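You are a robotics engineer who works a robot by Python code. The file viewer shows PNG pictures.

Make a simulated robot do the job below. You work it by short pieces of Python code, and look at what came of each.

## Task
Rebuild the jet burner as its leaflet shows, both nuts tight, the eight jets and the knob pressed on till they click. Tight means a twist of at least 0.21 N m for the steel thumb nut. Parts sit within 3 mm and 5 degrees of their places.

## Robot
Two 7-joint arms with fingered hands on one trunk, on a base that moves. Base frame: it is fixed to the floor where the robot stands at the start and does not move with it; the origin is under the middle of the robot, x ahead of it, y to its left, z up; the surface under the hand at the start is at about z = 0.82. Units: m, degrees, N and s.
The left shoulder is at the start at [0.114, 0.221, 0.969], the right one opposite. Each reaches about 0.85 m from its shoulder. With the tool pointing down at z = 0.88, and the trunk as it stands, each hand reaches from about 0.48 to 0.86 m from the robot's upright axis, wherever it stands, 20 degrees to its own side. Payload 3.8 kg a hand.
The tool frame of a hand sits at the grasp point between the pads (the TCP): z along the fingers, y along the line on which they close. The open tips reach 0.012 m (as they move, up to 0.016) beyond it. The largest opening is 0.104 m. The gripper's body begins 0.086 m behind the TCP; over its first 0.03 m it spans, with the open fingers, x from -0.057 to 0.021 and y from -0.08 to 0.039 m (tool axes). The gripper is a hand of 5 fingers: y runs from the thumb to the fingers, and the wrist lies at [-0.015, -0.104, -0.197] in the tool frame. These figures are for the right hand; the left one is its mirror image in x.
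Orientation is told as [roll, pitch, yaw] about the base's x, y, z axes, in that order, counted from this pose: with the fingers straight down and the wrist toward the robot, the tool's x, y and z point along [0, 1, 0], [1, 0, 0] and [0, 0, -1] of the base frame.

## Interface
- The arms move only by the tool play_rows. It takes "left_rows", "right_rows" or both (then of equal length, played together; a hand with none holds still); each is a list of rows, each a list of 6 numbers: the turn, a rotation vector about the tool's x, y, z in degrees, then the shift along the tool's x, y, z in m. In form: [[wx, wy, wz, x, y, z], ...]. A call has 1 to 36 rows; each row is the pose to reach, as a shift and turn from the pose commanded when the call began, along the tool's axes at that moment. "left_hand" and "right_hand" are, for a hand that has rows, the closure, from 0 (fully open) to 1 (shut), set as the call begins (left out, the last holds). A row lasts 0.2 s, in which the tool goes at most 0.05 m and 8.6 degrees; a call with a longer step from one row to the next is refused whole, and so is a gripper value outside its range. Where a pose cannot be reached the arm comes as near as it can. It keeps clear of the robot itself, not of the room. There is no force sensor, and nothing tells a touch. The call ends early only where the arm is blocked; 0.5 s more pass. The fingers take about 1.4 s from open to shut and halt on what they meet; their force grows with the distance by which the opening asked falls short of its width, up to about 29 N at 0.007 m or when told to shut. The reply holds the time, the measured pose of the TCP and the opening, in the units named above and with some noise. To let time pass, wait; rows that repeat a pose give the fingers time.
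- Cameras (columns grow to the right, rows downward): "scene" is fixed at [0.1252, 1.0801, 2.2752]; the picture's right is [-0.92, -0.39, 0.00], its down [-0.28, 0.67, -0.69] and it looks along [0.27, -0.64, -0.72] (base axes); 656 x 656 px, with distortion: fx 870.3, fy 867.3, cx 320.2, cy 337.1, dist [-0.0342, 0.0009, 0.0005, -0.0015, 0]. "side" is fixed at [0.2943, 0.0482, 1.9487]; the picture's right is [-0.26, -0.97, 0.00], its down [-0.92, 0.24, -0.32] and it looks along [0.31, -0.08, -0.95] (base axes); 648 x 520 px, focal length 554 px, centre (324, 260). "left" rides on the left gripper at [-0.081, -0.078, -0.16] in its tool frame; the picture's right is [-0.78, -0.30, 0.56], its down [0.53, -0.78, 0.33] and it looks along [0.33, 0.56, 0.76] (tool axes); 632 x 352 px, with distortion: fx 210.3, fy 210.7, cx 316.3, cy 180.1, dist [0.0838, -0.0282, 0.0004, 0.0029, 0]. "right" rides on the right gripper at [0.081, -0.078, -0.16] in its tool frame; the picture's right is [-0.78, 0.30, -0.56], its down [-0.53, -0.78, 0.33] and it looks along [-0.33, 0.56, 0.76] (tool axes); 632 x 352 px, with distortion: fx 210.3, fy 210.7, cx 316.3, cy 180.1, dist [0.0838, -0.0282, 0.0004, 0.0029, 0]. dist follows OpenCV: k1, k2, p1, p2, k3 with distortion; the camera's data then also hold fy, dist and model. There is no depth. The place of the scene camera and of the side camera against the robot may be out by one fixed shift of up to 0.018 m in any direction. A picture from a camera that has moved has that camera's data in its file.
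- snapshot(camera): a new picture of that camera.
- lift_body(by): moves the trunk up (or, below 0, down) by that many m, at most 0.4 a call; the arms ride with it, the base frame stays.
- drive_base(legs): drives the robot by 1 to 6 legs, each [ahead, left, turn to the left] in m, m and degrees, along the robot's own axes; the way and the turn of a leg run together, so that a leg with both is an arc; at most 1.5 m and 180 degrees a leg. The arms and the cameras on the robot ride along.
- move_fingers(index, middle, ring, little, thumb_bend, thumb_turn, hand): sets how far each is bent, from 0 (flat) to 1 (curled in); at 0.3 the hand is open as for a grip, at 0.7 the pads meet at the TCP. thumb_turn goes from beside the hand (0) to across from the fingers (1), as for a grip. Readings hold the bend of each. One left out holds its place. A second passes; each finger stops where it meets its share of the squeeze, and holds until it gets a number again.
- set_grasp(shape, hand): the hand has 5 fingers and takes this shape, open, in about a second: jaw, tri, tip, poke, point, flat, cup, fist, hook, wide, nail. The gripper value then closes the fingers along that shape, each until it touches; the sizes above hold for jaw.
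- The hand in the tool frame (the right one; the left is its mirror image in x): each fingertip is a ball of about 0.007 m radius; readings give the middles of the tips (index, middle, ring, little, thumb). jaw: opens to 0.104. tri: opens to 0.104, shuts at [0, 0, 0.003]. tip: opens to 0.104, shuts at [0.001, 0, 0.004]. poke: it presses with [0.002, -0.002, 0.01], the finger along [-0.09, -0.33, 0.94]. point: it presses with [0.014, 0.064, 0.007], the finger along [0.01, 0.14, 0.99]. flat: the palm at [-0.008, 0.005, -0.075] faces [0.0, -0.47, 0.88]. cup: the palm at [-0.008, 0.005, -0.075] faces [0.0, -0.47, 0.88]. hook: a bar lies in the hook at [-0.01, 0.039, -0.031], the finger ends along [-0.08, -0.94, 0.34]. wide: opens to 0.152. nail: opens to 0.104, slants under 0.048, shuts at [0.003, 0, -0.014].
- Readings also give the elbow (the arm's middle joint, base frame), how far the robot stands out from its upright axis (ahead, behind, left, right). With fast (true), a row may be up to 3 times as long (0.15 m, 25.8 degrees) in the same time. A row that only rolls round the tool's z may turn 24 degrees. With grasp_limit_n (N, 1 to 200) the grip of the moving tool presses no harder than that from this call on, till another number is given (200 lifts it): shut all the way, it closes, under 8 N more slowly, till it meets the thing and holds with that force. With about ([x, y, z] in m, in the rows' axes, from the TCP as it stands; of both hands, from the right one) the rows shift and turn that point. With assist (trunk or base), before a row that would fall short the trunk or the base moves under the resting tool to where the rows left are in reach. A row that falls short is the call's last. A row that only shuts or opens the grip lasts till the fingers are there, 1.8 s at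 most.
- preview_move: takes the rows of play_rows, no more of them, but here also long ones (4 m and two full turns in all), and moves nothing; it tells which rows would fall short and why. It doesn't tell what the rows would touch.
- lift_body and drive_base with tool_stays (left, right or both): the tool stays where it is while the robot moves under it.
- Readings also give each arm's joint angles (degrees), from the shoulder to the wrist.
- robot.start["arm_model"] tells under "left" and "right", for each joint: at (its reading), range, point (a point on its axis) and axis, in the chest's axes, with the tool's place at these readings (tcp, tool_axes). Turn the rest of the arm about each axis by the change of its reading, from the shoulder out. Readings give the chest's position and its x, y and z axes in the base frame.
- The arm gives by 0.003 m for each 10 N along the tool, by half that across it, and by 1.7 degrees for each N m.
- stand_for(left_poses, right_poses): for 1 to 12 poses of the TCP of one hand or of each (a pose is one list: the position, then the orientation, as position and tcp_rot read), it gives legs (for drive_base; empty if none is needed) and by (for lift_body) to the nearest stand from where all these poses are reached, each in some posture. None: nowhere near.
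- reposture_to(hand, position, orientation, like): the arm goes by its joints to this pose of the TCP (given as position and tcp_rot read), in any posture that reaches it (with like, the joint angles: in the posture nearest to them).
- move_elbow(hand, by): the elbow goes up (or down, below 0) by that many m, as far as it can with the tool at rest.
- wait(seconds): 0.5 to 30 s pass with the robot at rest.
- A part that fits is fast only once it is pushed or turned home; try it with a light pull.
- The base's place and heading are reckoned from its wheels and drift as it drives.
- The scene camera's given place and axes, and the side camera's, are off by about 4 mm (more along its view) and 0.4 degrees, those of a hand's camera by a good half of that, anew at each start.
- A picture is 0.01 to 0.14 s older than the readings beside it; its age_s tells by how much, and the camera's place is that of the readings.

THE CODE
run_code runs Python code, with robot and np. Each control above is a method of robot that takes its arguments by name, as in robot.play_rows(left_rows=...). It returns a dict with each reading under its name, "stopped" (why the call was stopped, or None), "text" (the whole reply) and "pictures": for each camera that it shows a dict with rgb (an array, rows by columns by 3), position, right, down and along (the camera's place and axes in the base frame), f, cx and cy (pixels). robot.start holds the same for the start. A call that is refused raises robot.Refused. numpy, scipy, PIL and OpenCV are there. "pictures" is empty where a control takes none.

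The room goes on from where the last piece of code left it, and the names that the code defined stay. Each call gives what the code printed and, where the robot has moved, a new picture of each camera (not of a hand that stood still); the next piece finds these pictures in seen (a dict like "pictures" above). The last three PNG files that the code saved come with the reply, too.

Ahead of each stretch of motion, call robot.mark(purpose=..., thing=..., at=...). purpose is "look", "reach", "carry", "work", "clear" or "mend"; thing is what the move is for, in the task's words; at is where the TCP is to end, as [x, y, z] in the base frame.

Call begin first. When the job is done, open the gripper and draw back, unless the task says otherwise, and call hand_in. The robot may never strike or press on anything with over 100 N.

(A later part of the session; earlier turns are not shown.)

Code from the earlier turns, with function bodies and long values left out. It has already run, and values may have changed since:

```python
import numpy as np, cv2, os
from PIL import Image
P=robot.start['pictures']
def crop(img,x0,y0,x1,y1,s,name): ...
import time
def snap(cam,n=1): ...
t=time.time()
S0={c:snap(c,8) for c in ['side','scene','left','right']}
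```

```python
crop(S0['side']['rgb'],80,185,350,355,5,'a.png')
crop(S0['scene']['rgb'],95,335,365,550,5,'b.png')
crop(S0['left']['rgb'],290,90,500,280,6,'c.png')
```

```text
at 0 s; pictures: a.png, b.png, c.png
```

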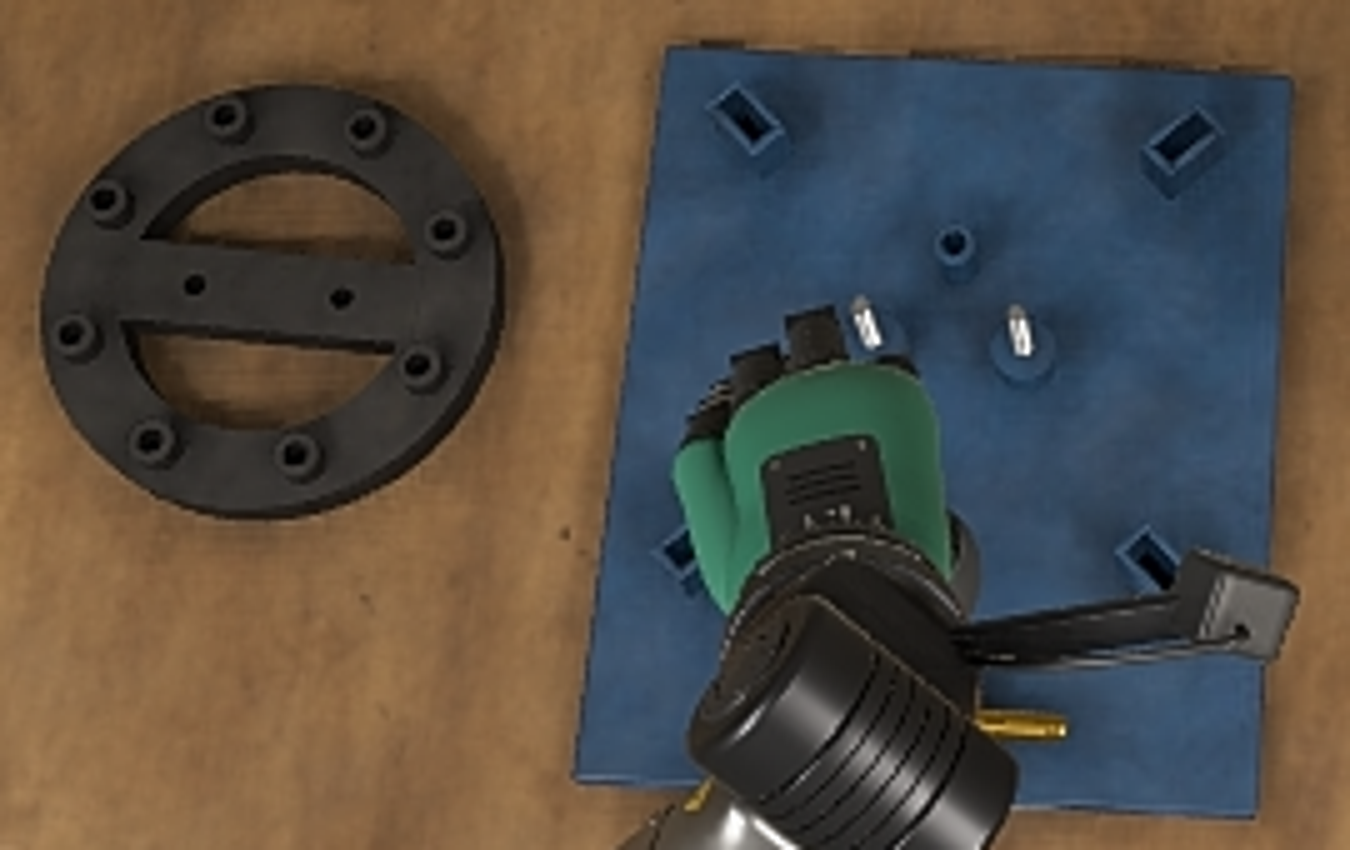

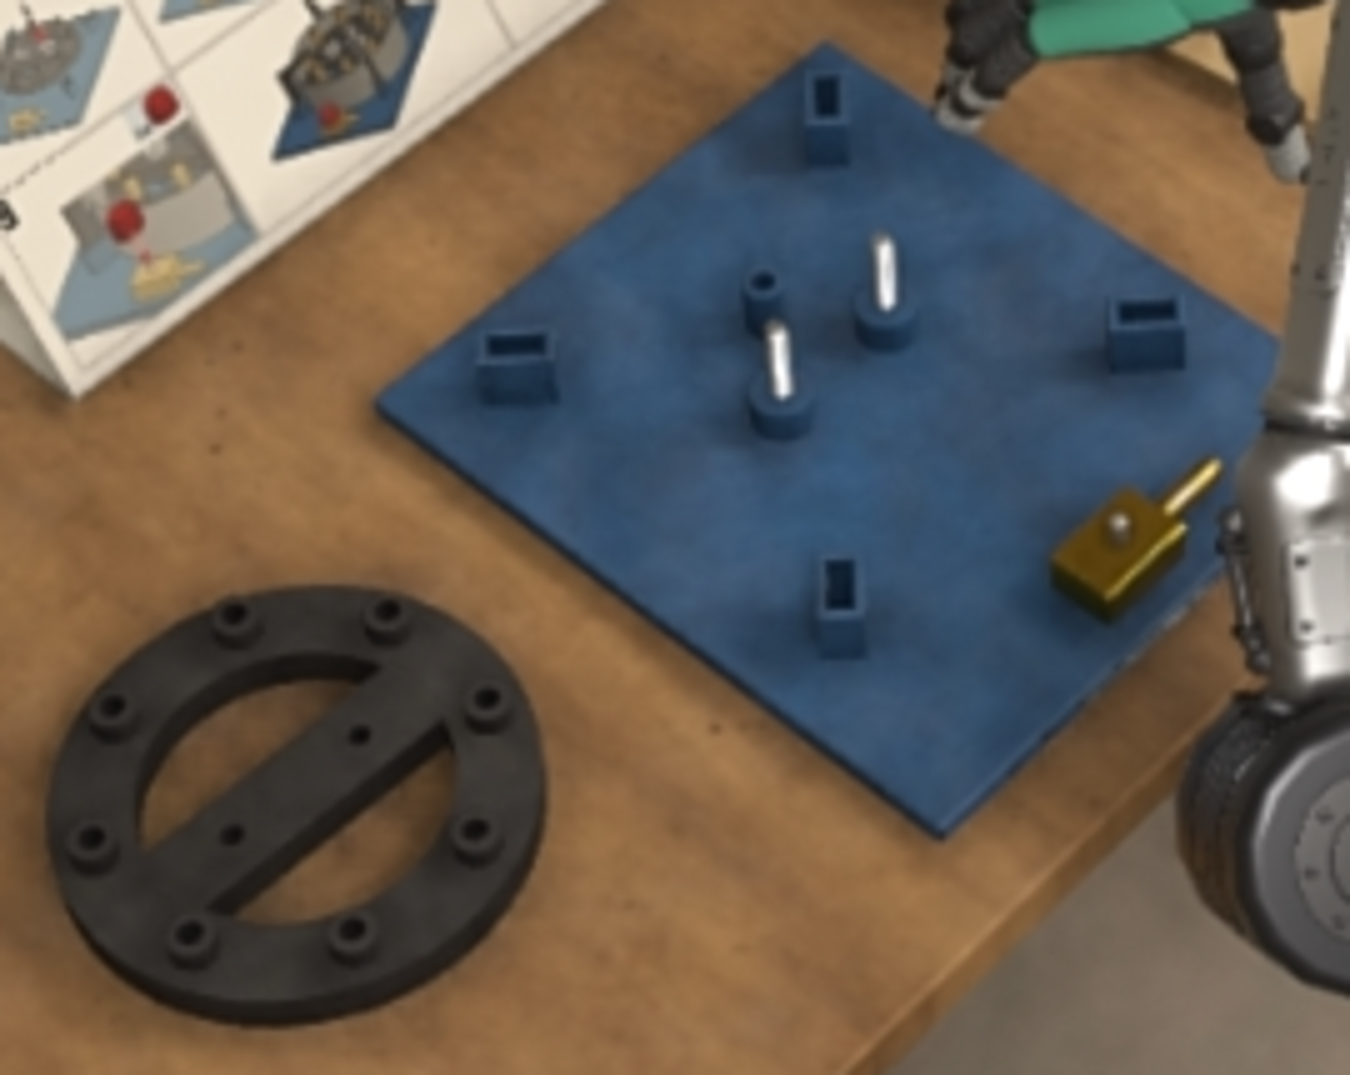

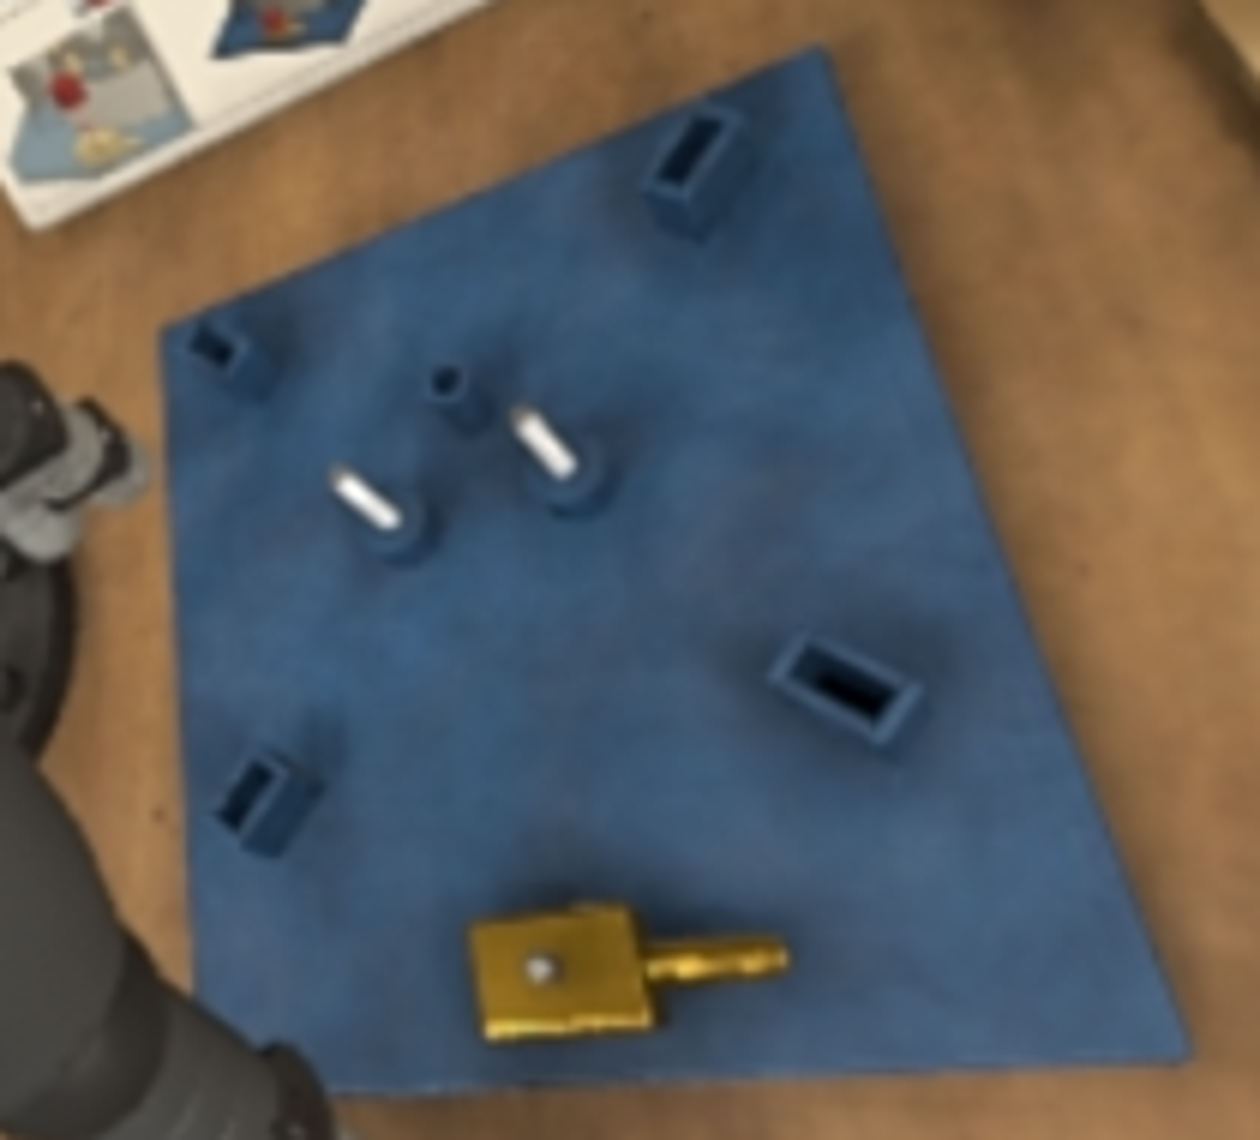

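```python
lib = r'''
import numpy as np, cv2, time, pickle
from PIL import Image, ImageDraw
from scipy.spatial.transform import Rotation as Rot
from scipy.optimize import least_squares
from scipy import ndimage as ndi
np.set_printoptions(precision=4,suppress=True,linewidth=160)
R0=np.array([[0,1,0],[1,0,0],[0,0,-1.]]).T
def rpy2R(r): return Rot.from_euler('xyz',r,degrees=True).as_matrix()@R0
def R2rpy(R): return Rot.from_matrix(R@R0.T).as_euler('xyz',degrees=True)
def rv(v): return Rot.from_rotvec(v).as_matrix()
def Rz(d): return rv([0,0,np.radians(d)])
def Ry(d): return rv([0,np.radians(d),0])
def Rx(d): return rv([np.radians(d),0,0])
def ortho(M):
    U,_,V=np.linalg.svd(M); return U@V
def rawcam(p):
    return np.array(p['position'],float), ortho(np.array([p['right'],p['down'],p['along']]).T)
def intr(p): return p['f'],p.get('fy',p['f']),p['cx'],p['cy'],np.array(p.get('dist',np.zeros(5)))
def projc(p,X):
    fx,fy,cx,cy,d=intr(p); x=X[...,0]/X[...,2]; y=X[...,1]/X[...,2]; r2=x*x+y*y
    k=1+d[0]*r2+d[1]*r2*r2+d[4]*r2**3
    xd=x*k+2*d[2]*x*y+d[3]*(r2+2*x*x); yd=y*k+d[2]*(r2+2*y*y)+2*d[3]*x*y
    return np.stack([fx*xd+cx,fy*yd+cy],-1)
def unprojc(p,uv):
    fx,fy,cx,cy,d=intr(p); uv=np.array(uv,float)
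    xd=(uv[...,0]-cx)/fx; yd=(uv[...,1]-cy)/fy; x=xd.copy(); y=yd.copy()
    for i in range(40):
        r2=x*x+y*y; k=1+d[0]*r2+d[1]*r2*r2+d[4]*r2**3
        x,y=(xd-2*d[2]*x*y-d[3]*(r2+2*x*x))/k,(yd-d[2]*(r2+2*y*y)-2*d[3]*x*y)/k
    return np.stack([x,y,np.ones_like(x)],-1)
CAL={c:np.zeros(6) for c in ['side','scene','left','right']}   # camera-frame shift, rotvec
def campose(p,cal=None):
    t,R=rawcam(p); c=CAL[p['cam']] if cal is None else cal
    t,R=t+R@c[:3], R@rv(c[3:6])
    if 'adj' in p: t=t+p['adj'][:3]; R=rv(p['adj'][3:])@R
    return t,R
def proj(p,X,cal=None):
    t,R=campose(p,cal); return projc(p,(np.array(X,float)-t)@R)
def ray(p,uv):
    t,R=campose(p); d=unprojc(p,uv)@R.T; return t,d/np.linalg.norm(d,axis=-1,keepdims=True)
def onz(p,uv,z):
    t,d=ray(p,uv); return t+d*((z-t[2])/d[...,2])[...,None]
def tri(obs):
    A=np.zeros((3,3));b=np.zeros(3)
    for p,uv in obs:
        t,d=ray(p,uv); M=np.eye(3)-np.outer(d,d); A+=M; b+=M@t
    X=np.linalg.solve(A,b)
    r=least_squares(lambda X:np.concatenate([proj(p,X)-uv for p,uv in obs]),X)
    return r.x,r.fun
def zoom(p,x0,y0,x1,y1,s,name=None,pts=None,lines=None,gamma=1.0,ticks=True,gain=1.0):
    img=p['rgb'] if isinstance(p,dict) else p
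    H,W=img.shape[:2]; x0,y0,x1,y1=[int(round(v)) for v in (x0,y0,x1,y1)]
    a=np.zeros((y1-y0,x1-x0,3),np.uint8); xa,ya,xb,yb=max(x0,0),max(y0,0),min(x1,W),min(y1,H)
    if xb>xa and yb>ya: a[ya-y0:yb-y0,xa-x0:xb-x0]=img[ya:yb,xa:xb]
    if gamma!=1 or gain!=1: a=np.clip(255*gain*(a/255.)**gamma,0,255).astype(np.uint8)
    im=Image.fromarray(a).resize((int((x1-x0)*s),int((y1-y0)*s)),Image.BICUBIC); d=ImageDraw.Draw(im)
    if ticks:
        st=5 if s>=10 else 10 if s>=4 else 50
        for x in range((x0//st+1)*st,x1,st): d.line([((x-x0)*s,0),((x-x0)*s,6)],fill=(255,255,0)); d.text(((x-x0)*s-8,7),str(x),fill=(255,255,0))
        for y in range((y0//st+1)*st,y1,st): d.line([(0,(y-y0)*s),(6,(y-y0)*s)],fill=(255,255,0)); d.text((8,(y-y0)*s-5),str(y),fill=(255,255,0))
    if pts is not None:
        for q in np.reshape(pts,(-1,2)):
            X,Y=(q[0]-x0)*s,(q[1]-y0)*s; d.line([(X-4,Y),(X+4,Y)],fill=(255,0,255)); d.line([(X,Y-4),(X,Y+4)],fill=(255,0,255))
    if lines is not None:
        for L in lines: d.line([((q[0]-x0)*s,(q[1]-y0)*s) for q in L],fill=(0,255,255))
    if name: im.save(name)
    return im
def zat(p,X,h,s,name=None,**k):
    u=proj(p,X); return zoom(p,u[0]-h,u[1]-h,round(u[0]-h)+2*h,round(u[1]-h)+2*h,s,name,**k)
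def tile(ims,nc,name):
    w=max(i.size[0] for i in ims);h=max(i.size[1] for i in ims);nr=(len(ims)+nc-1)//nc
    o=Image.new('RGB',(w*nc,h*nr))
    for k,i in enumerate(ims): o.paste(i,((k%nc)*w,(k//nc)*h))
    o.save(name)
def circ(c,r,n=48,R=None):
    a=np.linspace(0,2*np.pi,n+1); P=np.stack([r*np.cos(a),r*np.sin(a),0*a],-1)
    return np.array(c)+(P if R is None else P@R.T)
def samp(img,uv,order=1):
    uv=np.asarray(uv); co=[uv[...,1]-0.5,uv[...,0]-0.5]
    if img.ndim==2: return ndi.map_coordinates(img,co,order=order,mode='nearest')
    return np.stack([ndi.map_coordinates(img[...,k],co,order=order,mode='nearest') for k in range(img.shape[2])],-1)
def rectify(p,c,z,h,res,name=None):
    n=int(2*h/res); g=(np.arange(n)+.5)*res-h; Yg,Xg=np.meshgrid(c[1]-g,c[0]-g)
    im=samp(p['rgb'].astype(float),proj(p,np.stack([Xg,Yg,0*Xg+z],-1)),3); im=Image.fromarray(np.clip(im,0,255).astype(np.uint8))
    if name: im.save(name)
    return im
'''
open('lib.py','w').write(lib); exec(lib)
for c in S0: S0[c]['cam']=c
def zc(x0,y0,s): return lambda X,Y: np.array([x0+X/s,y0+Y/s])
sT=zc(370,190,7); cT=zc(300,230,7); rT=zc(60,110,5); sB=zc(80,185,5); cB=zc(95,335,5); lB=zc(290,90,6)
sd,sc,lf,rt=S0['side'],S0['scene'],S0['left'],S0['right']
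OB={
'J1':[(sd,sT(241,861)),(sc,cT(620,841)),(rt,rT(421,533))],
'J2':[(sd,sT(397,851)),(sc,cT(693,757)),(rt,rT(564,634))],
'J3':[(sd,sT(555,843)),(sc,cT(766,675)),(rt,rT(694,729))],
'J4':[(sd,sT(712,833)),(sc,cT(837,594)),(rt,rT(816,818))],
'J5':[(sd,sT(257,1016)),(sc,cT(743,902)),(rt,rT(243,674))],
'J6':[(sd,sT(417,1006)),(sc,cT(815,817)),(rt,rT(405,781))],
'J7':[(sd,sT(576,997)),(sc,cT(886,733)),(rt,rT(555,880))],
'J8':[(sd,sT(735,989)),(sc,cT(956,651)),(rt,rT(694,974))],
'G1':[(sd,sT(892,947)),(sc,cT(988,596)),(rt,rT(863,1012))],
'G2':[(sd,sT(1056,940)),(sc,cT(1058,514)),(rt,rT(978,1096))],
'N1':[(sd,sT(574,468)),(rt,rT(987,503))],
'N2':[(sc,cT(758,480)),(rt,rT(1041,751))],
'K':[(sd,sT(417,654)),(rt,rT(768,518))],
'T_nl':[(sd,sT(150,1154)),(sc,cT(765,1087)),(rt,rT(39,718))],
'T_nr':[(sd,sT(1178,1098)),(sc,cT(1214,541))],
'T_fl':[(sd,sT(57,196)),(rt,rT(870,110))],
'P_fl':[(sd,sB(667,45)),(sc,cB(376,402)),(lf,lB(160,331))],
'P_fr':[(sd,sB(1293,76)),(sc,cB(826,40)),(lf,lB(822,44))],
'P_nl':[(sd,sB(574,779)),(sc,cB(942,832))],
'P_nr':[(sd,sB(1256,816)),(lf,lB(1192,1055))],
'SL':[(sd,sB(861,300)),(sc,cB(775,323)),(lf,lB(337,473))],
'SR':[(sd,sB(1017,309)),(sc,cB(882,238)),(lf,lB(520,411))],
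'IS':[(sd,sB(954,243)),(sc,cB(763,282)),(lf,lB(446,381))],
'V':[(sc,cB(1120,520)),(lf,lB(538,969))],
'Q_fl':[(sd,sB(746,118)),(sc,cB(517,345)),(lf,lB(213,348))],
'Q_fr':[(sd,sB(1183,140)),(sc,cB(826,95)),(lf,lB(692,151))],
'Q_nr':[(sc,cB(1146,310)),(lf,lB(846,687))],
'Q_nl':[(sc,cB(840,583)),(lf,lB(249,792))],
'RH1':[(sd,sB(194,285)),(sc,cB(232,834))],
'RH2':[(sd,sB(341,298)),(sc,cB(360,735))],
}
for k,o in OB.items():
    X,r=tri(o); print(k,X,np.round(r,1))
```

```text
J1 [ 0.4999 -0.181   0.857 ] [ 3.5 -3.1 -1.2  1.9 -1.8  0.3]
J2 [ 0.491  -0.2262  0.8557] [ 3.8 -2.9 -1.1  1.9 -2.  -0. ]
J3 [ 0.4813 -0.2712  0.8555] [ 3.9 -2.8 -0.9  1.7 -2.3 -0.2]
J4 [ 0.4719 -0.316   0.8564] [ 4.2 -2.6 -0.8  1.4 -2.8 -0.5]
J5 [ 0.4548 -0.1718  0.8561] [ 3.5 -2.5 -1.   2.2 -1.3 -0.1]
J6 [ 0.4456 -0.2169  0.8551] [ 3.6 -2.3 -0.7  2.  -1.5 -0.4]
J7 [ 0.4363 -0.2622  0.8547] [ 3.9 -2.3 -0.5  1.9 -1.8 -0.7]
J8 [ 0.4267 -0.3074  0.8549] [ 4.2 -2.3 -0.3  1.6 -2.3 -0.9]
G1 [ 0.4304 -0.3645  0.8283] [ 4.  -2.5 -0.1  1.  -3.  -0.9]
G2 [ 0.42   -0.4106  0.8315] [ 4.1 -2.6  0.1  0.5 -3.6 -0.9]
N1 [ 0.6097 -0.3315  0.7841] [ 1.  -3.  -2.6  1.4]
N2 [ 0.5226 -0.3907  0.8288] [-0.6 -0.2 -0.1  0.4]
K [ 0.5627 -0.2605  0.7856] [-0.3 -2.2 -1.   1.6]
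T_nl [ 0.431  -0.1363  0.8158] [ 2.8 -2.9 -0.5  2.1 -1.1  0.1]
T_nr [ 0.3655 -0.4157  0.8361] [-0.3 -0.5  0.7  0.1]
T_fl [ 0.7319 -0.1956  0.8109] [ 1.6 -3.5 -3.5  1.4]
P_fl [0.8685 0.1458 0.8296] [ 1.8 -1.5 -0.5 -0.4 -1.1  3.3]
P_fr [ 0.7823 -0.1193  0.834 ] [ 2.3 -2.1  0.7 -1.4 -1.5  3.3]
P_nl [0.5546 0.2499 0.8346] [-0.2 -0.6  0.6  0.3]
P_nr [ 0.48   -0.0254  0.751 ] [ 3.8 -0.3 -2.3  1.2]
SL [0.707  0.0848 0.8903] [ 2.5 -2.4 -0.6 -0.3 -1.2  3.7]
SR [0.6876 0.0237 0.8895] [ 2.8 -2.7 -0.8 -0.9 -1.2  4.2]
IS [0.7349 0.0425 0.858 ] [ 2.5 -2.6 -0.3 -0.5 -1.3  3.9]
V [0.548  0.1001 0.8583] [-1.5 -0.6  0.6  1. ]
Q_fl [0.8123 0.1164 0.8607] [ 2.  -2.5 -0.  -0.2 -1.2  3.6]
Q_fr [ 0.7537 -0.0632  0.8638] [ 2.9 -2.8  0.6 -1.  -1.7  3.8]
Q_nr [ 0.5829 -0.0124  0.8501] [-1.  -0.5  0.4  0.7]
Q_nl [0.6407 0.1688 0.8532] [-1.4 -0.9  0.8  1.5]
RH1 [0.8015 0.3648 0.8458] [-0.3 -1.   0.8  0.5]
RH2 [0.7794 0.3054 0.8457] [-0.2 -0.8  0.7  0.4]
at 0 s; pictures: none, as the robot has not moved
```

```python
cams=['side','scene','left','right']
def BA(OB,zgroups,sig=0.4,verbose=True):
    keys=list(OB); X0=np.array([tri(OB[k])[0] for k in keys])
    Rs={c:rawcam(S0[c])[1] for c in cams}
    def unpack(x):
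        sh=x[:3]; cal={c:x[3+6*i:9+6*i].copy() for i,c in enumerate(cams)}
        ind={c:cal[c].copy() for c in cams}
        for c in ['side','scene']: cal[c][:3]+=Rs[c].T@sh
        return sh,ind,cal,dict(zip(keys,x[27:].reshape(-1,3)))
    def f(x):
        sh,ind,cal,X=unpack(x); r=[]
        for k in keys:
            for p,uv in OB[k]: r.append((proj(p,X[k],cal[p['cam']])-uv)/sig)
        r.append(sh/0.010)
        for c in cams:
            fx=c in('side','scene')
            r.append(ind[c][:3]/(np.array([.003,.003,.006]) if fx else np.array([.0015,.0015,.003]))); r.append(ind[c][3:]/np.radians(.3 if fx else .2))
        for g in zgroups:
            z=np.array([X[k][2] for k in g]); r.append((z-z.mean())/0.0002)
        return np.concatenate(r)
    s=least_squares(f,np.concatenate([np.zeros(27),X0.ravel()]),x_scale=0.001,loss='soft_l1')
    sh,ind,cal,X=unpack(s.x); C=np.linalg.inv(s.jac.T@s.jac); sdv=np.sqrt(np.diag(C))
    if verbose:
        print('shift',sh,sdv[:3])
        for c in cams: print(c,ind[c][:3]*1000,np.degrees(ind[c][3:]))
        for i,k in enumerate(keys): print(k,X[k],np.round(sdv[27+3*i:30+3*i]*1000,1),np.round(np.concatenate([proj(p,X[k],cal[p['cam']])-uv for p,uv in OB[k]]),1))
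    return cal,X
ZG=[['J%d'%i for i in range(1,9)],['G1','G2'],['N1','N2'],['T_nl','T_nr','T_fl'],['P_fl','P_fr','P_nl','P_nr'],['SL','SR'],['Q_fl','Q_fr','Q_nr','Q_nl'],['RH1','RH2']]
cal,X=BA(OB,ZG)
CAL.update(cal)
```

```text
shift [ 0.0028 -0.0129  0.0029] [0.0048 0.0059 0.0062]
side [1.2315 0.1688 1.1153] [ 0.1834 -0.0031  0.0821]
scene [-0.7233 -0.3182 -2.0343] [-0.068  -0.0304 -0.0583]
left [ 0.4572  0.2116 -2.2878] [-0.0467  0.2094  0.018 ]
right [-0.3519 -0.7107  0.6377] [ 0.0086 -0.0459 -0.0488]
J1 [ 0.499  -0.1845  0.8739] [2.  1.8 3.7] [ 0.1 -0.1 -0.1  0.2 -0.   0. ]
J2 [ 0.4902 -0.2283  0.8739] [2.  1.9 3.7] [ 0.2 -0.  -0.   0.  -0.1 -0.1]
J3 [ 0.4809 -0.2721  0.8739] [2.  2.  3.7] [ 0.1  0.  -0.1  0.  -0.  -0. ]
J4 [ 0.4719 -0.3161  0.8739] [2.  2.1 3.7] [ 0.1  0.1 -0.2  0.1  0.  -0. ]
J5 [ 0.4551 -0.1755  0.8739] [1.9 1.8 3.7] [ 0.2  0.1 -0.1 -0.  -0.1 -0.1]
J6 [ 0.4461 -0.2193  0.8739] [1.9 1.8 3.7] [ 0.   0.2 -0.  -0.1  0.  -0.1]
J7 [ 0.4372 -0.263   0.8739] [1.9 1.9 3.7] [-0.   0.2 -0.1 -0.1  0.  -0. ]
J8 [ 0.428  -0.307   0.8739] [2.  2.1 3.7] [ 0.   0.1 -0.1 -0.1  0.  -0. ]
G1 [ 0.4317 -0.3641  0.8451] [2.  2.6 4.4] [-0.1  0.   0.1 -0.   0.  -0. ]
G2 [ 0.4218 -0.4109  0.8451] [2.  2.9 4.4] [ 0.  -0.2  0.1  0.1 -0.1  0. ]
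N1 [ 0.5921 -0.3217  0.849 ] [2.7 2.4 4.8] [-0.   0.4  0.2 -0.2]
N2 [ 0.52   -0.3827  0.849 ] [2.3 2.9 4.8] [-0.1  0.   0.   0. ]
K [ 0.5487 -0.2572  0.8531] [2.5 2.1 6.1] [ 0.   0.1  0.  -0.1]
T_nl [ 0.4322 -0.141   0.8329] [2.  1.9 3.9] [-0.3 -0.5  0.1 -0.  -0.   0.2]
T_nr [ 0.3708 -0.4325  0.8329] [2.2 2.9 4. ] [-0.2 -0.2  0.5 -0.1]
T_fl [ 0.7243 -0.2009  0.833 ] [3.1 2.  4. ] [-0.1 -0.3 -0.1  0.4]
P_fl [0.872  0.1357 0.8308] [3.7 2.6 4.1] [ 0.   0.7 -0.4 -0.2  0.1 -0. ]
P_fr [ 0.7876 -0.1289  0.8308] [3.2 2.1 4.1] [-0.1  0.   0.   0.1  0.1 -0.1]
P_nl [0.5611 0.2359 0.8308] [2.3 2.8 4.1] [ 0.   0.1 -0.1 -0. ]
P_nr [ 0.4762 -0.0279  0.8308] [2.  1.8 4.1] [-0.1 -0.3  0.1  0.1]
SL [0.7085 0.0759 0.8941] [2.7 2.2 3.6] [-0.   0.2 -0.1  0.1  0.1 -0.2]
SR [0.6888 0.0156 0.8941] [2.6 2.  3.6] [-0.   0.1 -0.3 -0.5  0.1  0.2]
IS [0.737  0.0336 0.861 ] [2.9 2.1 3.9] [ 0.  -0.1 -0.  -0.   0.   0.1]
V [0.5455 0.0956 0.869 ] [2.1 2.2 3.8] [ 0.  0. -0. -0.]
Q_fl [0.8153 0.1066 0.8626] [3.3 2.4 3.8] [-0.1 -0.2  0.1  0.1  0.1  0. ]
Q_fr [ 0.7578 -0.0721  0.8626] [3.  2.  3.8] [ 0.2 -0.4  0.2  0.3 -0.1  0.1]
Q_nr [ 0.579  -0.0146  0.8626] [2.3 1.9 3.8] [ 0.8  0.3 -0.1 -0.4]
Q_nl [0.6381 0.1635 0.8626] [2.5 2.6 3.8] [ 0.  -0.2 -0.1  0.1]
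RH1 [0.8094 0.3514 0.842 ] [3.4 3.4 4.4] [-0.  -0.1  0.1  0.1]
RH2 [0.7872 0.2917 0.842 ] [3.3 3.2 4.4] [-0. -0.  0. -0.]
at 0 s; pictures: none, as the robot has not moved
```

```python
rs=[robot.snapshot(camera='right') for i in range(8)]
print(rs[0].keys()); print(rs[0]['text'])
for r in rs:
    p=r['pictures']['right']; print(r.get('time'),r.get('right_position'),r.get('right_tcp_rot'),p['position'],p['along'],p['age_s'])
print(np.std([r['pictures']['right']['rgb'].astype(float) for r in rs],0).mean())
ims=[zat(S0['side'],(X['G1']+X['G2'])/2,26,12),zat(S0['scene'],(X['G1']+X['G2'])/2,26,12),zat(S0['right'],(X['G1']+X['G2'])/2,26,12),zat(S0['scene'],X['N2'],26,12)]
tile(ims,2,'a.png')
```

```text
dict_keys(['stopped', 'text', 'taken', 'pictures'])
taken
None None None [ 0.4418 -0.2421  1.2489] [ 0.555  -0.3327 -0.7624] 0.08
None None None [ 0.4418 -0.2421  1.2489] [ 0.555  -0.3327 -0.7624] 0.08
None None None [ 0.4418 -0.2421  1.2489] [ 0.555  -0.3327 -0.7624] 0.08
None None None [ 0.4418 -0.2421  1.2489] [ 0.555  -0.3327 -0.7624] 0.08
None None None [ 0.4418 -0.2421  1.2489] [ 0.555  -0.3327 -0.7624] 0.08
None None None [ 0.4418 -0.2421  1.2489] [ 0.555  -0.3327 -0.7624] 0.08
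None None None [ 0.4418 -0.2421  1.2489] [ 0.555  -0.3327 -0.7624] 0.08
None None None [ 0.4418 -0.2421  1.2489] [ 0.555  -0.3327 -0.7624] 0.08
3.40277199462191
at 0 s; pictures: a.png
```

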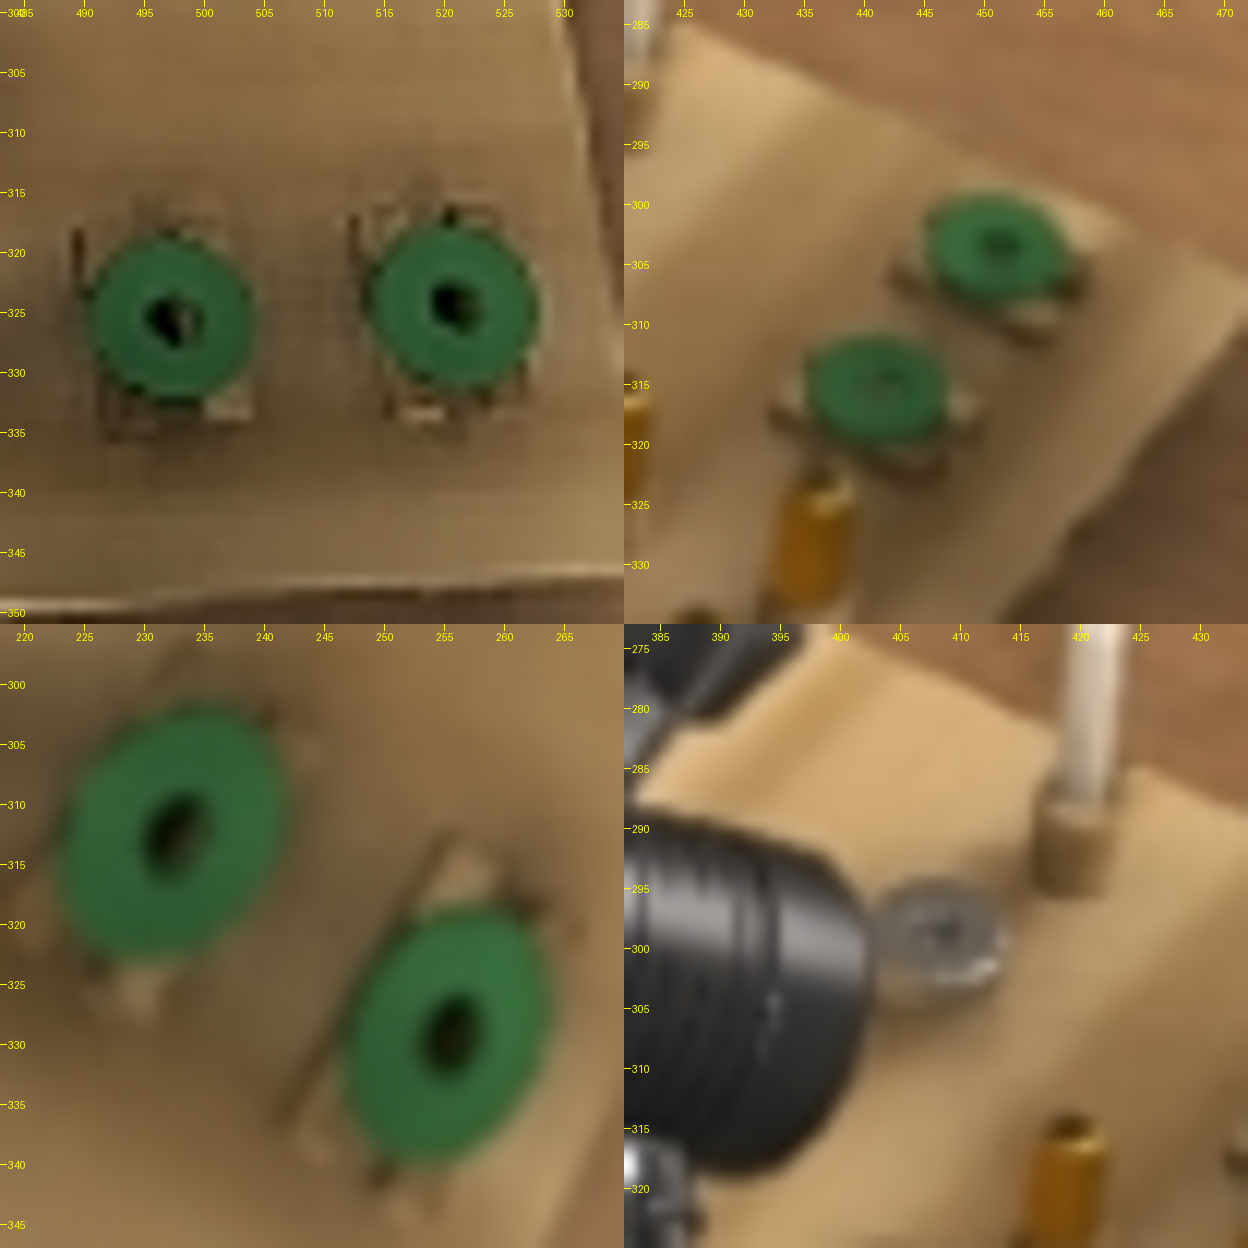

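```python
AM=robot.start['arm_model']
lib2=r'''
def fk(h,q,chest=None):
    m=AM[h]; R=np.eye(3); t=np.zeros(3); pts=[]
    for i in range(7):
        a=np.array(m['axis'][i]); a=a/np.linalg.norm(a); p=np.array(m['point'][i])
        pts.append(R@p+t)
        Ri=rv(a*np.radians(q[i]-m['at'][i])); t=t+R@(p-Ri@p); R=R@Ri
    P=R@np.array(m['tcp'])+t; T=R@ortho(np.array(m['tool_axes']).T)
    cp,cR=CHEST if chest is None else chest
    return cp+cR@P,cR@T,cp+np.array(pts)@cR.T
def ik(h,P,R,q0,chest=None,w=1e-5,marg=1.0):
    lo,hi=np.array(AM[h]['range']).T; q0=np.clip(q0,lo+marg+.01,hi-marg-.01)
    def f(q):
        p,T,_=fk(h,q,chest); return np.concatenate([p-P,0.2*Rot.from_matrix(T@R.T).as_rotvec(),w*(q-q0)])
    s=least_squares(f,q0,bounds=(lo+marg,hi-marg)); return s.x,np.linalg.norm(s.fun[:6])
'''
exec(lib2); open('lib2.py','w').write(lib2)
st=robot.start
CHEST=(np.array(st['chest position']),ortho(np.array(st['chest axes']).T))
for h in ['left','right']:
    p,T,pts=fk(h,st[h+'_joint angles']); print(p,R2rpy(T),pts)
for name,Pt in [('G1',[.432,-.364,.845]),('G2',[.422,-.411,.845]),('J5',[.455,-.175,.865]),('SR',[.689,.016,.87]),('SL',[.708,.076,.87]),('V',[.545,.096,.87]),('Qfl',[.80,.10,.92])]:
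  for h in (['right'] if name[0] in 'GJ' else ['right','left']):
    out={}
    for sgn in (1,-1):
        q=np.array(st[h+'_joint angles'])
        for yaw in range(0,200*sgn,15*sgn):
            q,e=ik(h,np.array(Pt),rpy2R([0,0,yaw]),q); out[yaw]=e
    print(name,h,[y for y in sorted(out) if out[y]<0.0008])
```

```text
[0.55   0.075  1.0892] [ 0.0009 -0.0408  0.05  ] [[0.1153 0.1532 0.9687]
 [0.1153 0.2223 0.9687]
 [0.1909 0.2595 0.9925]
 [0.3722 0.3246 1.0673]
 [0.4131 0.2577 1.1431]
 [0.4454 0.0899 1.2863]
 [0.4785 0.0899 1.2424]]
[ 0.5218 -0.3201  1.0898] [-0.0817  0.0094  0.025 ] [[ 0.1153 -0.1509  0.9688]
 [ 0.1153 -0.2199  0.9688]
 [ 0.1605 -0.2947  0.9754]
 [ 0.279  -0.4591  1.0154]
 [ 0.3347 -0.4354  1.106 ]
 [ 0.4174 -0.3349  1.2871]
 [ 0.4505 -0.3349  1.2432]]
G1 right [-150, -135, -120, -105, -90, -75, -60, -45, -15, 0, 15, 30, 45, 60, 75, 90, 105, 120, 135, 150, 165, 180]
G2 right [-150, -135, -120, -105, -90, -75, -60, -45, -30, -15, 0, 15, 30, 45, 60, 75, 90, 105, 120, 135]
J5 right [-120, -105, -90, -75, -60, -45, -30, -15, 0, 15, 30, 45, 60, 75, 90, 105, 120, 135, 150, 165, 180, 195]
SR right [-60, -45, -30, -15, 0, 15, 30, 45, 60, 75, 90]
SR left [-90, -75, -60, -45, -30, -15, 0, 15, 30, 45, 60, 75]
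SL right [-30, -15, 0, 15, 30, 45, 60, 75]
SL left [-90, -75, -60, -45, -30, -15, 0, 15, 30, 45, 60, 75]
V right [-75, -60, -45, -30, -15, 0, 15, 30, 45, 60, 75, 90, 105, 120, 135, 150]
V left [-195, -180, -165, -150, -135, -120, -105, -90, -75, -60, -45, -30, -15, 0, 15, 30, 45, 60, 75, 90, 105, 120, 135]
Qfl right []
Qfl left [-30, -15, 0, 15]
at 0 s; pictures: none, as the robot has not moved
```

```python
lib3=r'''
from scipy.spatial.transform import Slerp
from scipy.interpolate import PchipInterpolator
def pose(p,yaw=0,pitch=0,roll=0): return (np.array(p,float),rpy2R([roll,pitch,yaw]))
def torows(h,poses):
    P,R=CMD[h]; return [list(map(float,np.concatenate([np.degrees(Rot.from_matrix(R.T@Q).as_rotvec()),R.T@(p-P)]))) for p,Q in poses]
def dense(start,wps,blend=0.0):
    """polyline through the waypoints, corners rounded by blend (m)"""
    W=[start]+list(wps); P=[];RR=[]
    for (p0,r0),(p1,r1) in zip(W[:-1],W[1:]):
        w=Rot.from_matrix(r0.T@r1).as_rotvec(); L=max(np.linalg.norm(p1-p0),np.degrees(np.linalg.norm(w))*0.005); n=max(int(L/0.0005),1)
        for s in np.arange(n)/n: P.append(p0+s*(p1-p0)); RR.append(r0@rv(w*s))
    P.append(W[-1][0]); RR.append(W[-1][1]); P=np.array(P); RR=np.array(RR)
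    if blend>0:
        k=int(blend/0.0005); N=len(P); cs=np.vstack([np.zeros(3),np.cumsum(P,0)]); cr=np.concatenate([np.zeros((1,3,3)),np.cumsum(RR,0)]); P2=P.copy(); R2=RR.copy()
        for i in range(N):
            j=min(k,i,N-1-i); P2[i]=(cs[i+j+1]-cs[i-j])/(2*j+1); R2[i]=ortho(cr[i+j+1]-cr[i-j])
        P,RR=P2,R2
    return P,RR
def path(h,wps,v=0.042,w=7.5,blend=0.03,n=None,start=None,ease=True):
    P,RR=dense(CMD[h] if start is None else start,wps,blend)
    da=np.degrees(Rot.from_matrix(np.einsum('nji,njk->nik',RR[:-1],RR[1:])).magnitude())
    ds=np.maximum(np.linalg.norm(np.diff(P,axis=0),axis=1)/v,da/w)+1e-9; s=np.concatenate([[0],np.cumsum(ds)])
    def prof(m):
        st=np.ones(m)
        if ease and m>=3: st[0]=.5; st[-1]=.35
        if ease and m>=6: st[0]=.35; st[1]=.75; st[-2]=.65; st[-1]=.25
        return st
    m=1
    while prof(m).sum()<s[-1]-1e-6: m+=1
    if n is not None: m=max(m,n)
    st=prof(m); u=np.cumsum(st)/st.sum()*s[-1]; out=[]
    for x in u:
        f=np.interp(x,s,np.arange(len(s))); i=min(int(f),len(s)-2); a=f-i
        out.append((P[i]*(1-a)+P[i+1]*a,ortho(RR[i]*(1-a)+RR[i+1]*a)))
    out[-1]=(np.array(wps[-1][0],float),wps[-1][1]); return out
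LOG=[]; LAST={}; PIC={}
def absorb(r):
    LAST.update({k:v for k,v in r.items() if k!='pictures'})
    global CHEST
    if 'chest position' in r: CHEST=(np.array(r['chest position']),ortho(np.array(r['chest axes']).T))
    for c,p in r.get('pictures',{}).items(): p=dict(p); p['cam']=c; PIC[c]=p
    LOG.append({k:v for k,v in r.items() if k not in('pictures','text')}); LOG[-1]['cmd']={h:(CMD[h][0].copy(),CMD[h][1].copy()) for h in CMD}
    return r
def rep(h):
    r=LAST; P,R=CMD[h]
    print(h,'t',r['time'],'pos',r[h+'_position'],'err mm',np.round((np.array(r[h+'_position'])-P)*1000,1),'rot',r[h+'_tcp_rot'],'cmd',np.round(R2rpy(R),1),'w',r[h+'_width'],'q',r[h+'_joint angles'],'stopped',r['stopped'])
def play(right=None,left=None,rh=None,lh=None,quiet=False,**kw):
    a={}; pl={'right':right,'left':left}; n=max(len(v) for v in pl.values() if v)
    for h,v in pl.items():
        if v: v=list(v)+[v[-1]]*(n-len(v)); pl[h]=v; a[h+'_rows']=torows(h,v)
    if rh is not None: a['right_hand']=float(rh)
    if lh is not None: a['left_hand']=float(lh)
    r=robot.play_rows(**a,**kw)
    for h,v in pl.items():
        if v: CMD[h]=(v[-1][0].copy(),v[-1][1].copy())
    absorb(r)
    if r['stopped']: print('STOPPED',r['stopped']); print(r['text'])
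    if not quiet:
        for h,v in pl.items():
            if v: rep(h)
    return r
def preview(h,poses):
    r=robot.preview_move(**{h+'_rows':torows(h,poses)}); return r['text']
def shot(cam,n=4):
    p=snap(cam,n); p['cam']=cam; return p
def mark(purpose,thing,at): robot.mark(purpose=purpose,thing=thing,at=[float(round(v,4)) for v in at])
'''
exec(lib3); open('lib3.py','w').write(lib3)
CMD={h:(np.array(st[h+'_position']),rpy2R([0,0,0])) for h in ['left','right']}
absorb(st)
for n_,uv in [('leaf_bl',(184,153.5)),('leaf_br',(367,163)),('tab',(300,365.5))]: print(n_,onz(sd,uv,0.824))
print('leaf tl',tri([(sd,np.array([162,17.7])),(sc,np.array([39,294]))]),tri([(sd,np.array([379,27.7])),(sc,np.array([193.5,197.8]))]))
ringc=(X['RH1']+X['RH2'])/2
pr=path('right',[pose([X['G1'][0],X['G1'][1],0.915],-11.6)])
pl=path('left',[pose([ringc[0]-0.01,ringc[1],0.95],-20.4)])
print(len(pr),len(pl)); print(preview('right',pr)); print(preview('left',pl))
print(preview('left',[pose([ringc[0],ringc[1],0.83],-20.4)]))
```

```text
leaf_bl [0.9947 0.1812 0.824 ]
leaf_br [ 0.8635 -0.2172  0.824 ]
tab [0.4591 0.0416 0.824 ]
leaf tl (array([1.1343, 0.1349, 1.0872]), array([-0.019 , -0.196 ,  0.1405,  0.168 ])) (array([ 1.0039, -0.2623,  1.0867]), array([ 0.0081,  0.0652, -0.0551, -0.0598]))
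7 11
every row is in reach
right fingertips at the last pose, as now bent (base frame): [[0.49, -0.369, 0.912], [0.487, -0.386, 0.911], [0.484, -0.403, 0.915], [0.479, -0.417, 0.934], [0.374, -0.352, 0.913]]
left hand would fall short: row 11 (row 11: the arm is stretched; short by 0.006 m and 0.0 degrees; no clear posture reaches the last pose from here; it does with the base 0.1 m ahead and 0.0 to the left; it does with the tool turned by [6.0, -14.0, 0.0] degrees about the base axes; with assist the robot looks for a place from which the rows are in reach)
left fingertips at the last pose, as now bent (base frame): [[0.841, 0.297, 0.947], [0.848, 0.313, 0.946], [0.855, 0.328, 0.95], [0.857, 0.343, 0.969], [0.734, 0.343, 0.948]]
every row is in reach
left fingertips at the last pose, as now bent (base frame): [[0.851, 0.297, 0.827], [0.858, 0.313, 0.826], [0.865, 0.328, 0.83], [0.867, 0.343, 0.849], [0.744, 0.343, 0.828]]
at 0 s; pictures: scene, side
```

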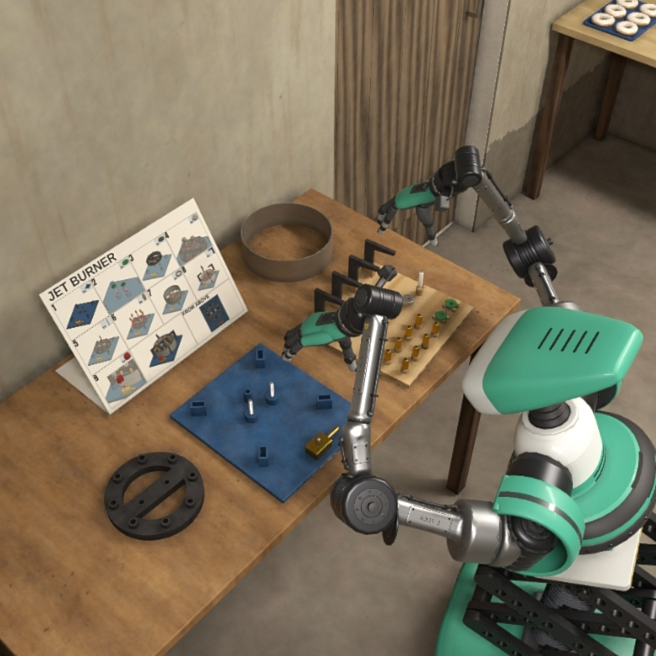

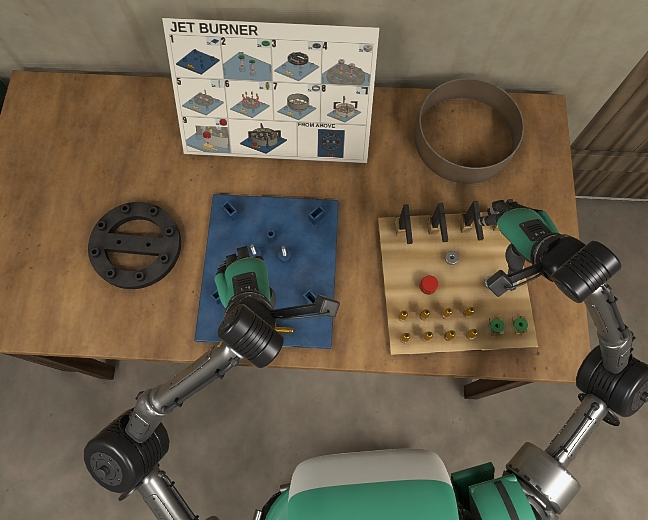

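```python
mark('reach','gasket',[X['G1'][0],X['G1'][1],0.915])
r=absorb(robot.set_grasp(shape='tip',hand='right')); print(r['text'])
pl=path('left',[pose([0.765,0.325,0.95],-20.4)])
pr=path('right',[pose([X['G1'][0],X['G1'][1],0.915],-11.6)],n=len(pl))
r=play(pr,pl,rh=0.55); print(r['text']); print(r['pictures'].keys())
```

```text
time: 0.9
left_position: [0.5482, 0.0727, 1.0894]
left_tcp_rot: [0.0, -0.1, 0.0]
left_width: 0.1038
left_shape: jaw
left_bend: [0.3, 0.3, 0.3, 0.3, 0.3, 0.97]
left_fingertips: [[-0.0063, 0.0578, 0.0029], [0.0108, 0.0587, 0.0035], [0.028, 0.0605, 0.0004], [0.0429, 0.0569, -0.0191], [0.0, -0.059, 0.0019]]
left_joint angles: [129.1, 25.2, -55.3, 91.2, 71.0, -115.2, 56.3]
left_elbow: [0.3689, 0.3211, 1.0664]
right_position: [0.5208, -0.3219, 1.0907]
right_tcp_rot: [0.0, 0.1, 0.0]
right_width: 0.1035
right_shape: tip
right_bend: [0.31, 0.9, 0.92, 0.92, 0.3, 0.97]
right_fingertips: [[0.0014, 0.0586, 0.0029], [-0.0094, -0.0031, -0.0428], [-0.0245, -0.0076, -0.0496], [-0.0358, -0.0089, -0.0548], [0.0003, -0.0589, 0.0016]]
right_joint angles: [120.0, 58.6, -40.9, 97.6, 77.5, -115.2, 29.8]
right_elbow: [0.2793, -0.4599, 1.0143]
trunk travel left (down, up): [-0.075, 0.381]
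robot x, y, heading: [-0.0019, -0.0006, 0.1]
stands out: [0.625, 0.316, 0.401, 0.537]
chest position: [0.0784, 0.0011, 0.9832]
chest axes: [[0.9295, 0.0, -0.3689], [0.0, 1.0, 0.0001], [0.3689, -0.0001, 0.9295]]
right t 4.3 pos [0.4323, -0.3627, 0.9161] err mm [0.6 1.4 1.1] rot [0.1, -0.1, -11.7] cmd [  0.    0.  -11.6] w 0.046 q [106.5, 105.4, -54.7, 135.8, 87.5, -83.0, 43.6] stopped None
left t 4.3 pos [0.7656, 0.3249, 0.9509] err mm [ 0.6 -0.1  0.9] rot [0.1, -0.1, -20.5] cmd [  0.    0.  -20.4] w 0.1038 q [120.0, 33.3, -63.2, 38.6, 79.7, -79.1, -16.9] stopped None
time: 4.3
left_position: [0.7656, 0.3249, 0.9509]
left_tcp_rot: [0.1, -0.1, -20.5]
left_width: 0.1038
left_shape: jaw
left_bend: [0.3, 0.3, 0.3, 0.3, 0.3, 0.97]
left_fingertips: [[-0.0063, 0.0578, 0.0029], [0.0108, 0.0587, 0.0035], [0.028, 0.0605, 0.0004], [0.0429, 0.0569, -0.0191], [0.0, -0.059, 0.0019]]
left_joint angles: [120.0, 33.3, -63.2, 38.6, 79.7, -79.1, -16.9]
left_elbow: [0.3705, 0.3583, 1.0202]
right_position: [0.4323, -0.3627, 0.9161]
right_tcp_rot: [0.1, -0.1, -11.7]
right_width: 0.046
right_shape: tip
right_bend: [0.52, 0.93, 0.95, 0.96, 0.52, 1.0]
right_fingertips: [[-0.001, 0.03, 0.0034], [-0.0089, -0.0039, -0.0469], [-0.0242, -0.0073, -0.0547], [-0.0363, -0.0076, -0.0624], [0.0007, -0.0309, 0.003]]
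right_joint angles: [106.5, 105.4, -54.7, 135.8, 87.5, -83.0, 43.6]
right_elbow: [0.0593, -0.5108, 0.9932]
left joints allow a turn about the tool's z of: [10.0, -80.0]
right joints allow a turn about the tool's z of: [40.0, -130.0]
trunk travel left (down, up): [-0.075, 0.381]
robot x, y, heading: [-0.0019, -0.0006, 0.1]
stands out: [0.843, 0.316, 0.422, 0.581]
chest position: [0.077, -0.0014, 0.9836]
chest axes: [[0.9298, 0.0, -0.3681], [0.0, 1.0, 0.0001], [0.3681, -0.0001, 0.9298]]
dict_keys([])
at 4 s; pictures: scene, right, left, side
```

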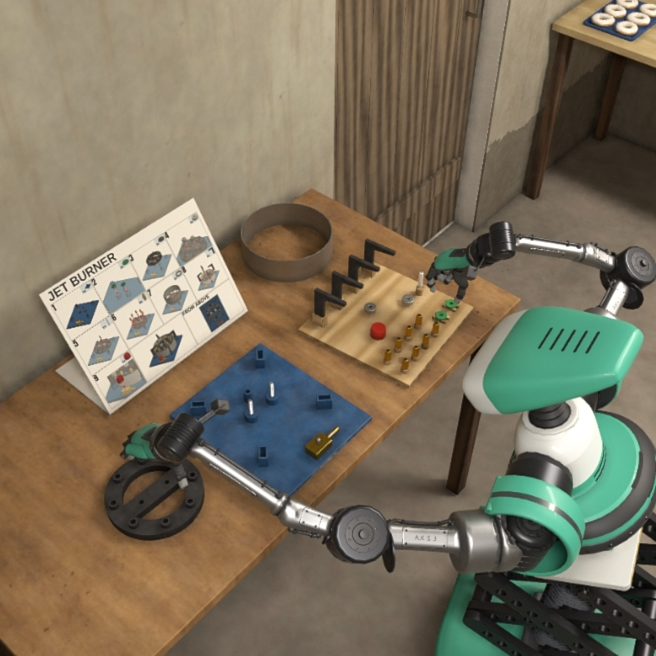

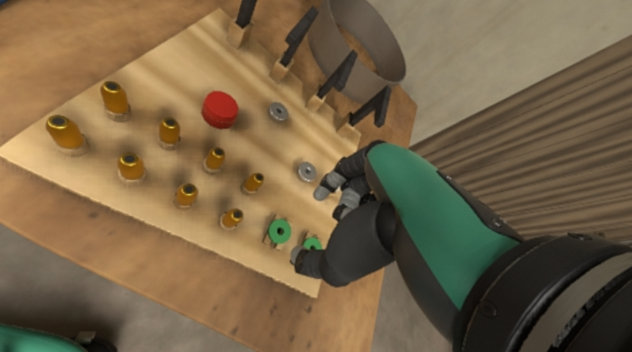

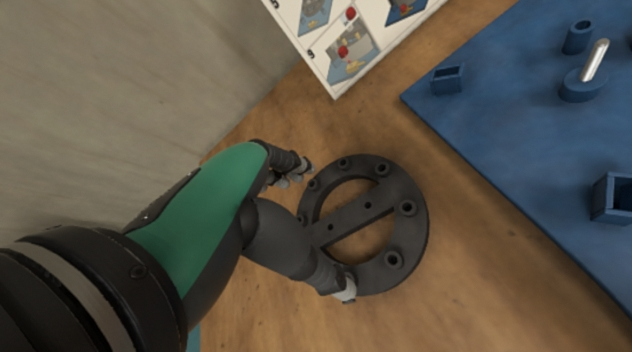

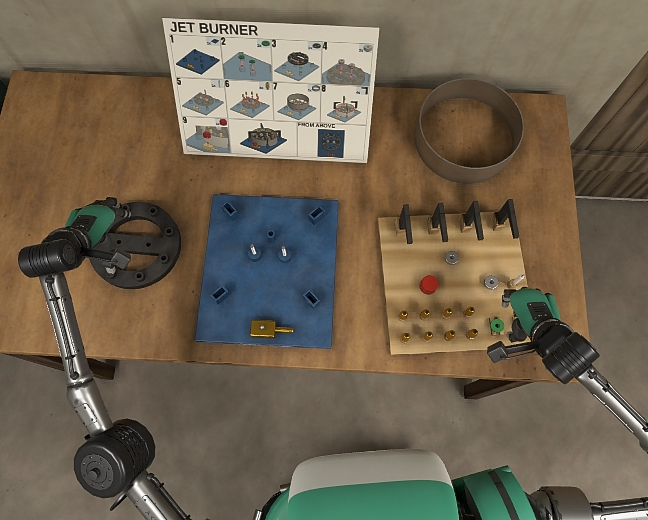

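```python
S1={c:shot(c,6) for c in cams}
def camtool(p,h):
    t,R=rawcam(p); Rt=rpy2R(LAST[h+'_tcp_rot']); return Rt.T@(t-np.array(LAST[h+'_position'])), Rt.T@R
for h in ['left','right']:
    print(camtool(S1[h],h))
    t,R=rawcam(S0[h]); Rt=rpy2R(st[h+'_tcp_rot']); print(Rt.T@(t-np.array(st[h+'_position'])))
zoom(S1['right'],200,140,380,300,8,'a.png')
zoom(S1['right'],30,0,400,260,4,'b.png')
zoom(S1['left'],280,0,632,310,4,'c.png',gamma=0.7)
```

```text
(array([-0.0808, -0.0778, -0.1593]), array([[-0.7751,  0.535 ,  0.3363],
       [-0.2959, -0.7776,  0.5548],
       [ 0.5583,  0.3305,  0.761 ]]))
[-0.0797 -0.0765 -0.1591]
(array([ 0.079 , -0.0779, -0.158 ]), array([[-0.7741, -0.5356, -0.3375],
       [ 0.2957, -0.7773,  0.5553],
       [-0.5598,  0.33  ,  0.7601]]))
[ 0.0798 -0.0793 -0.1581]
at 4 s; pictures: a.png, b.png, c.png
```

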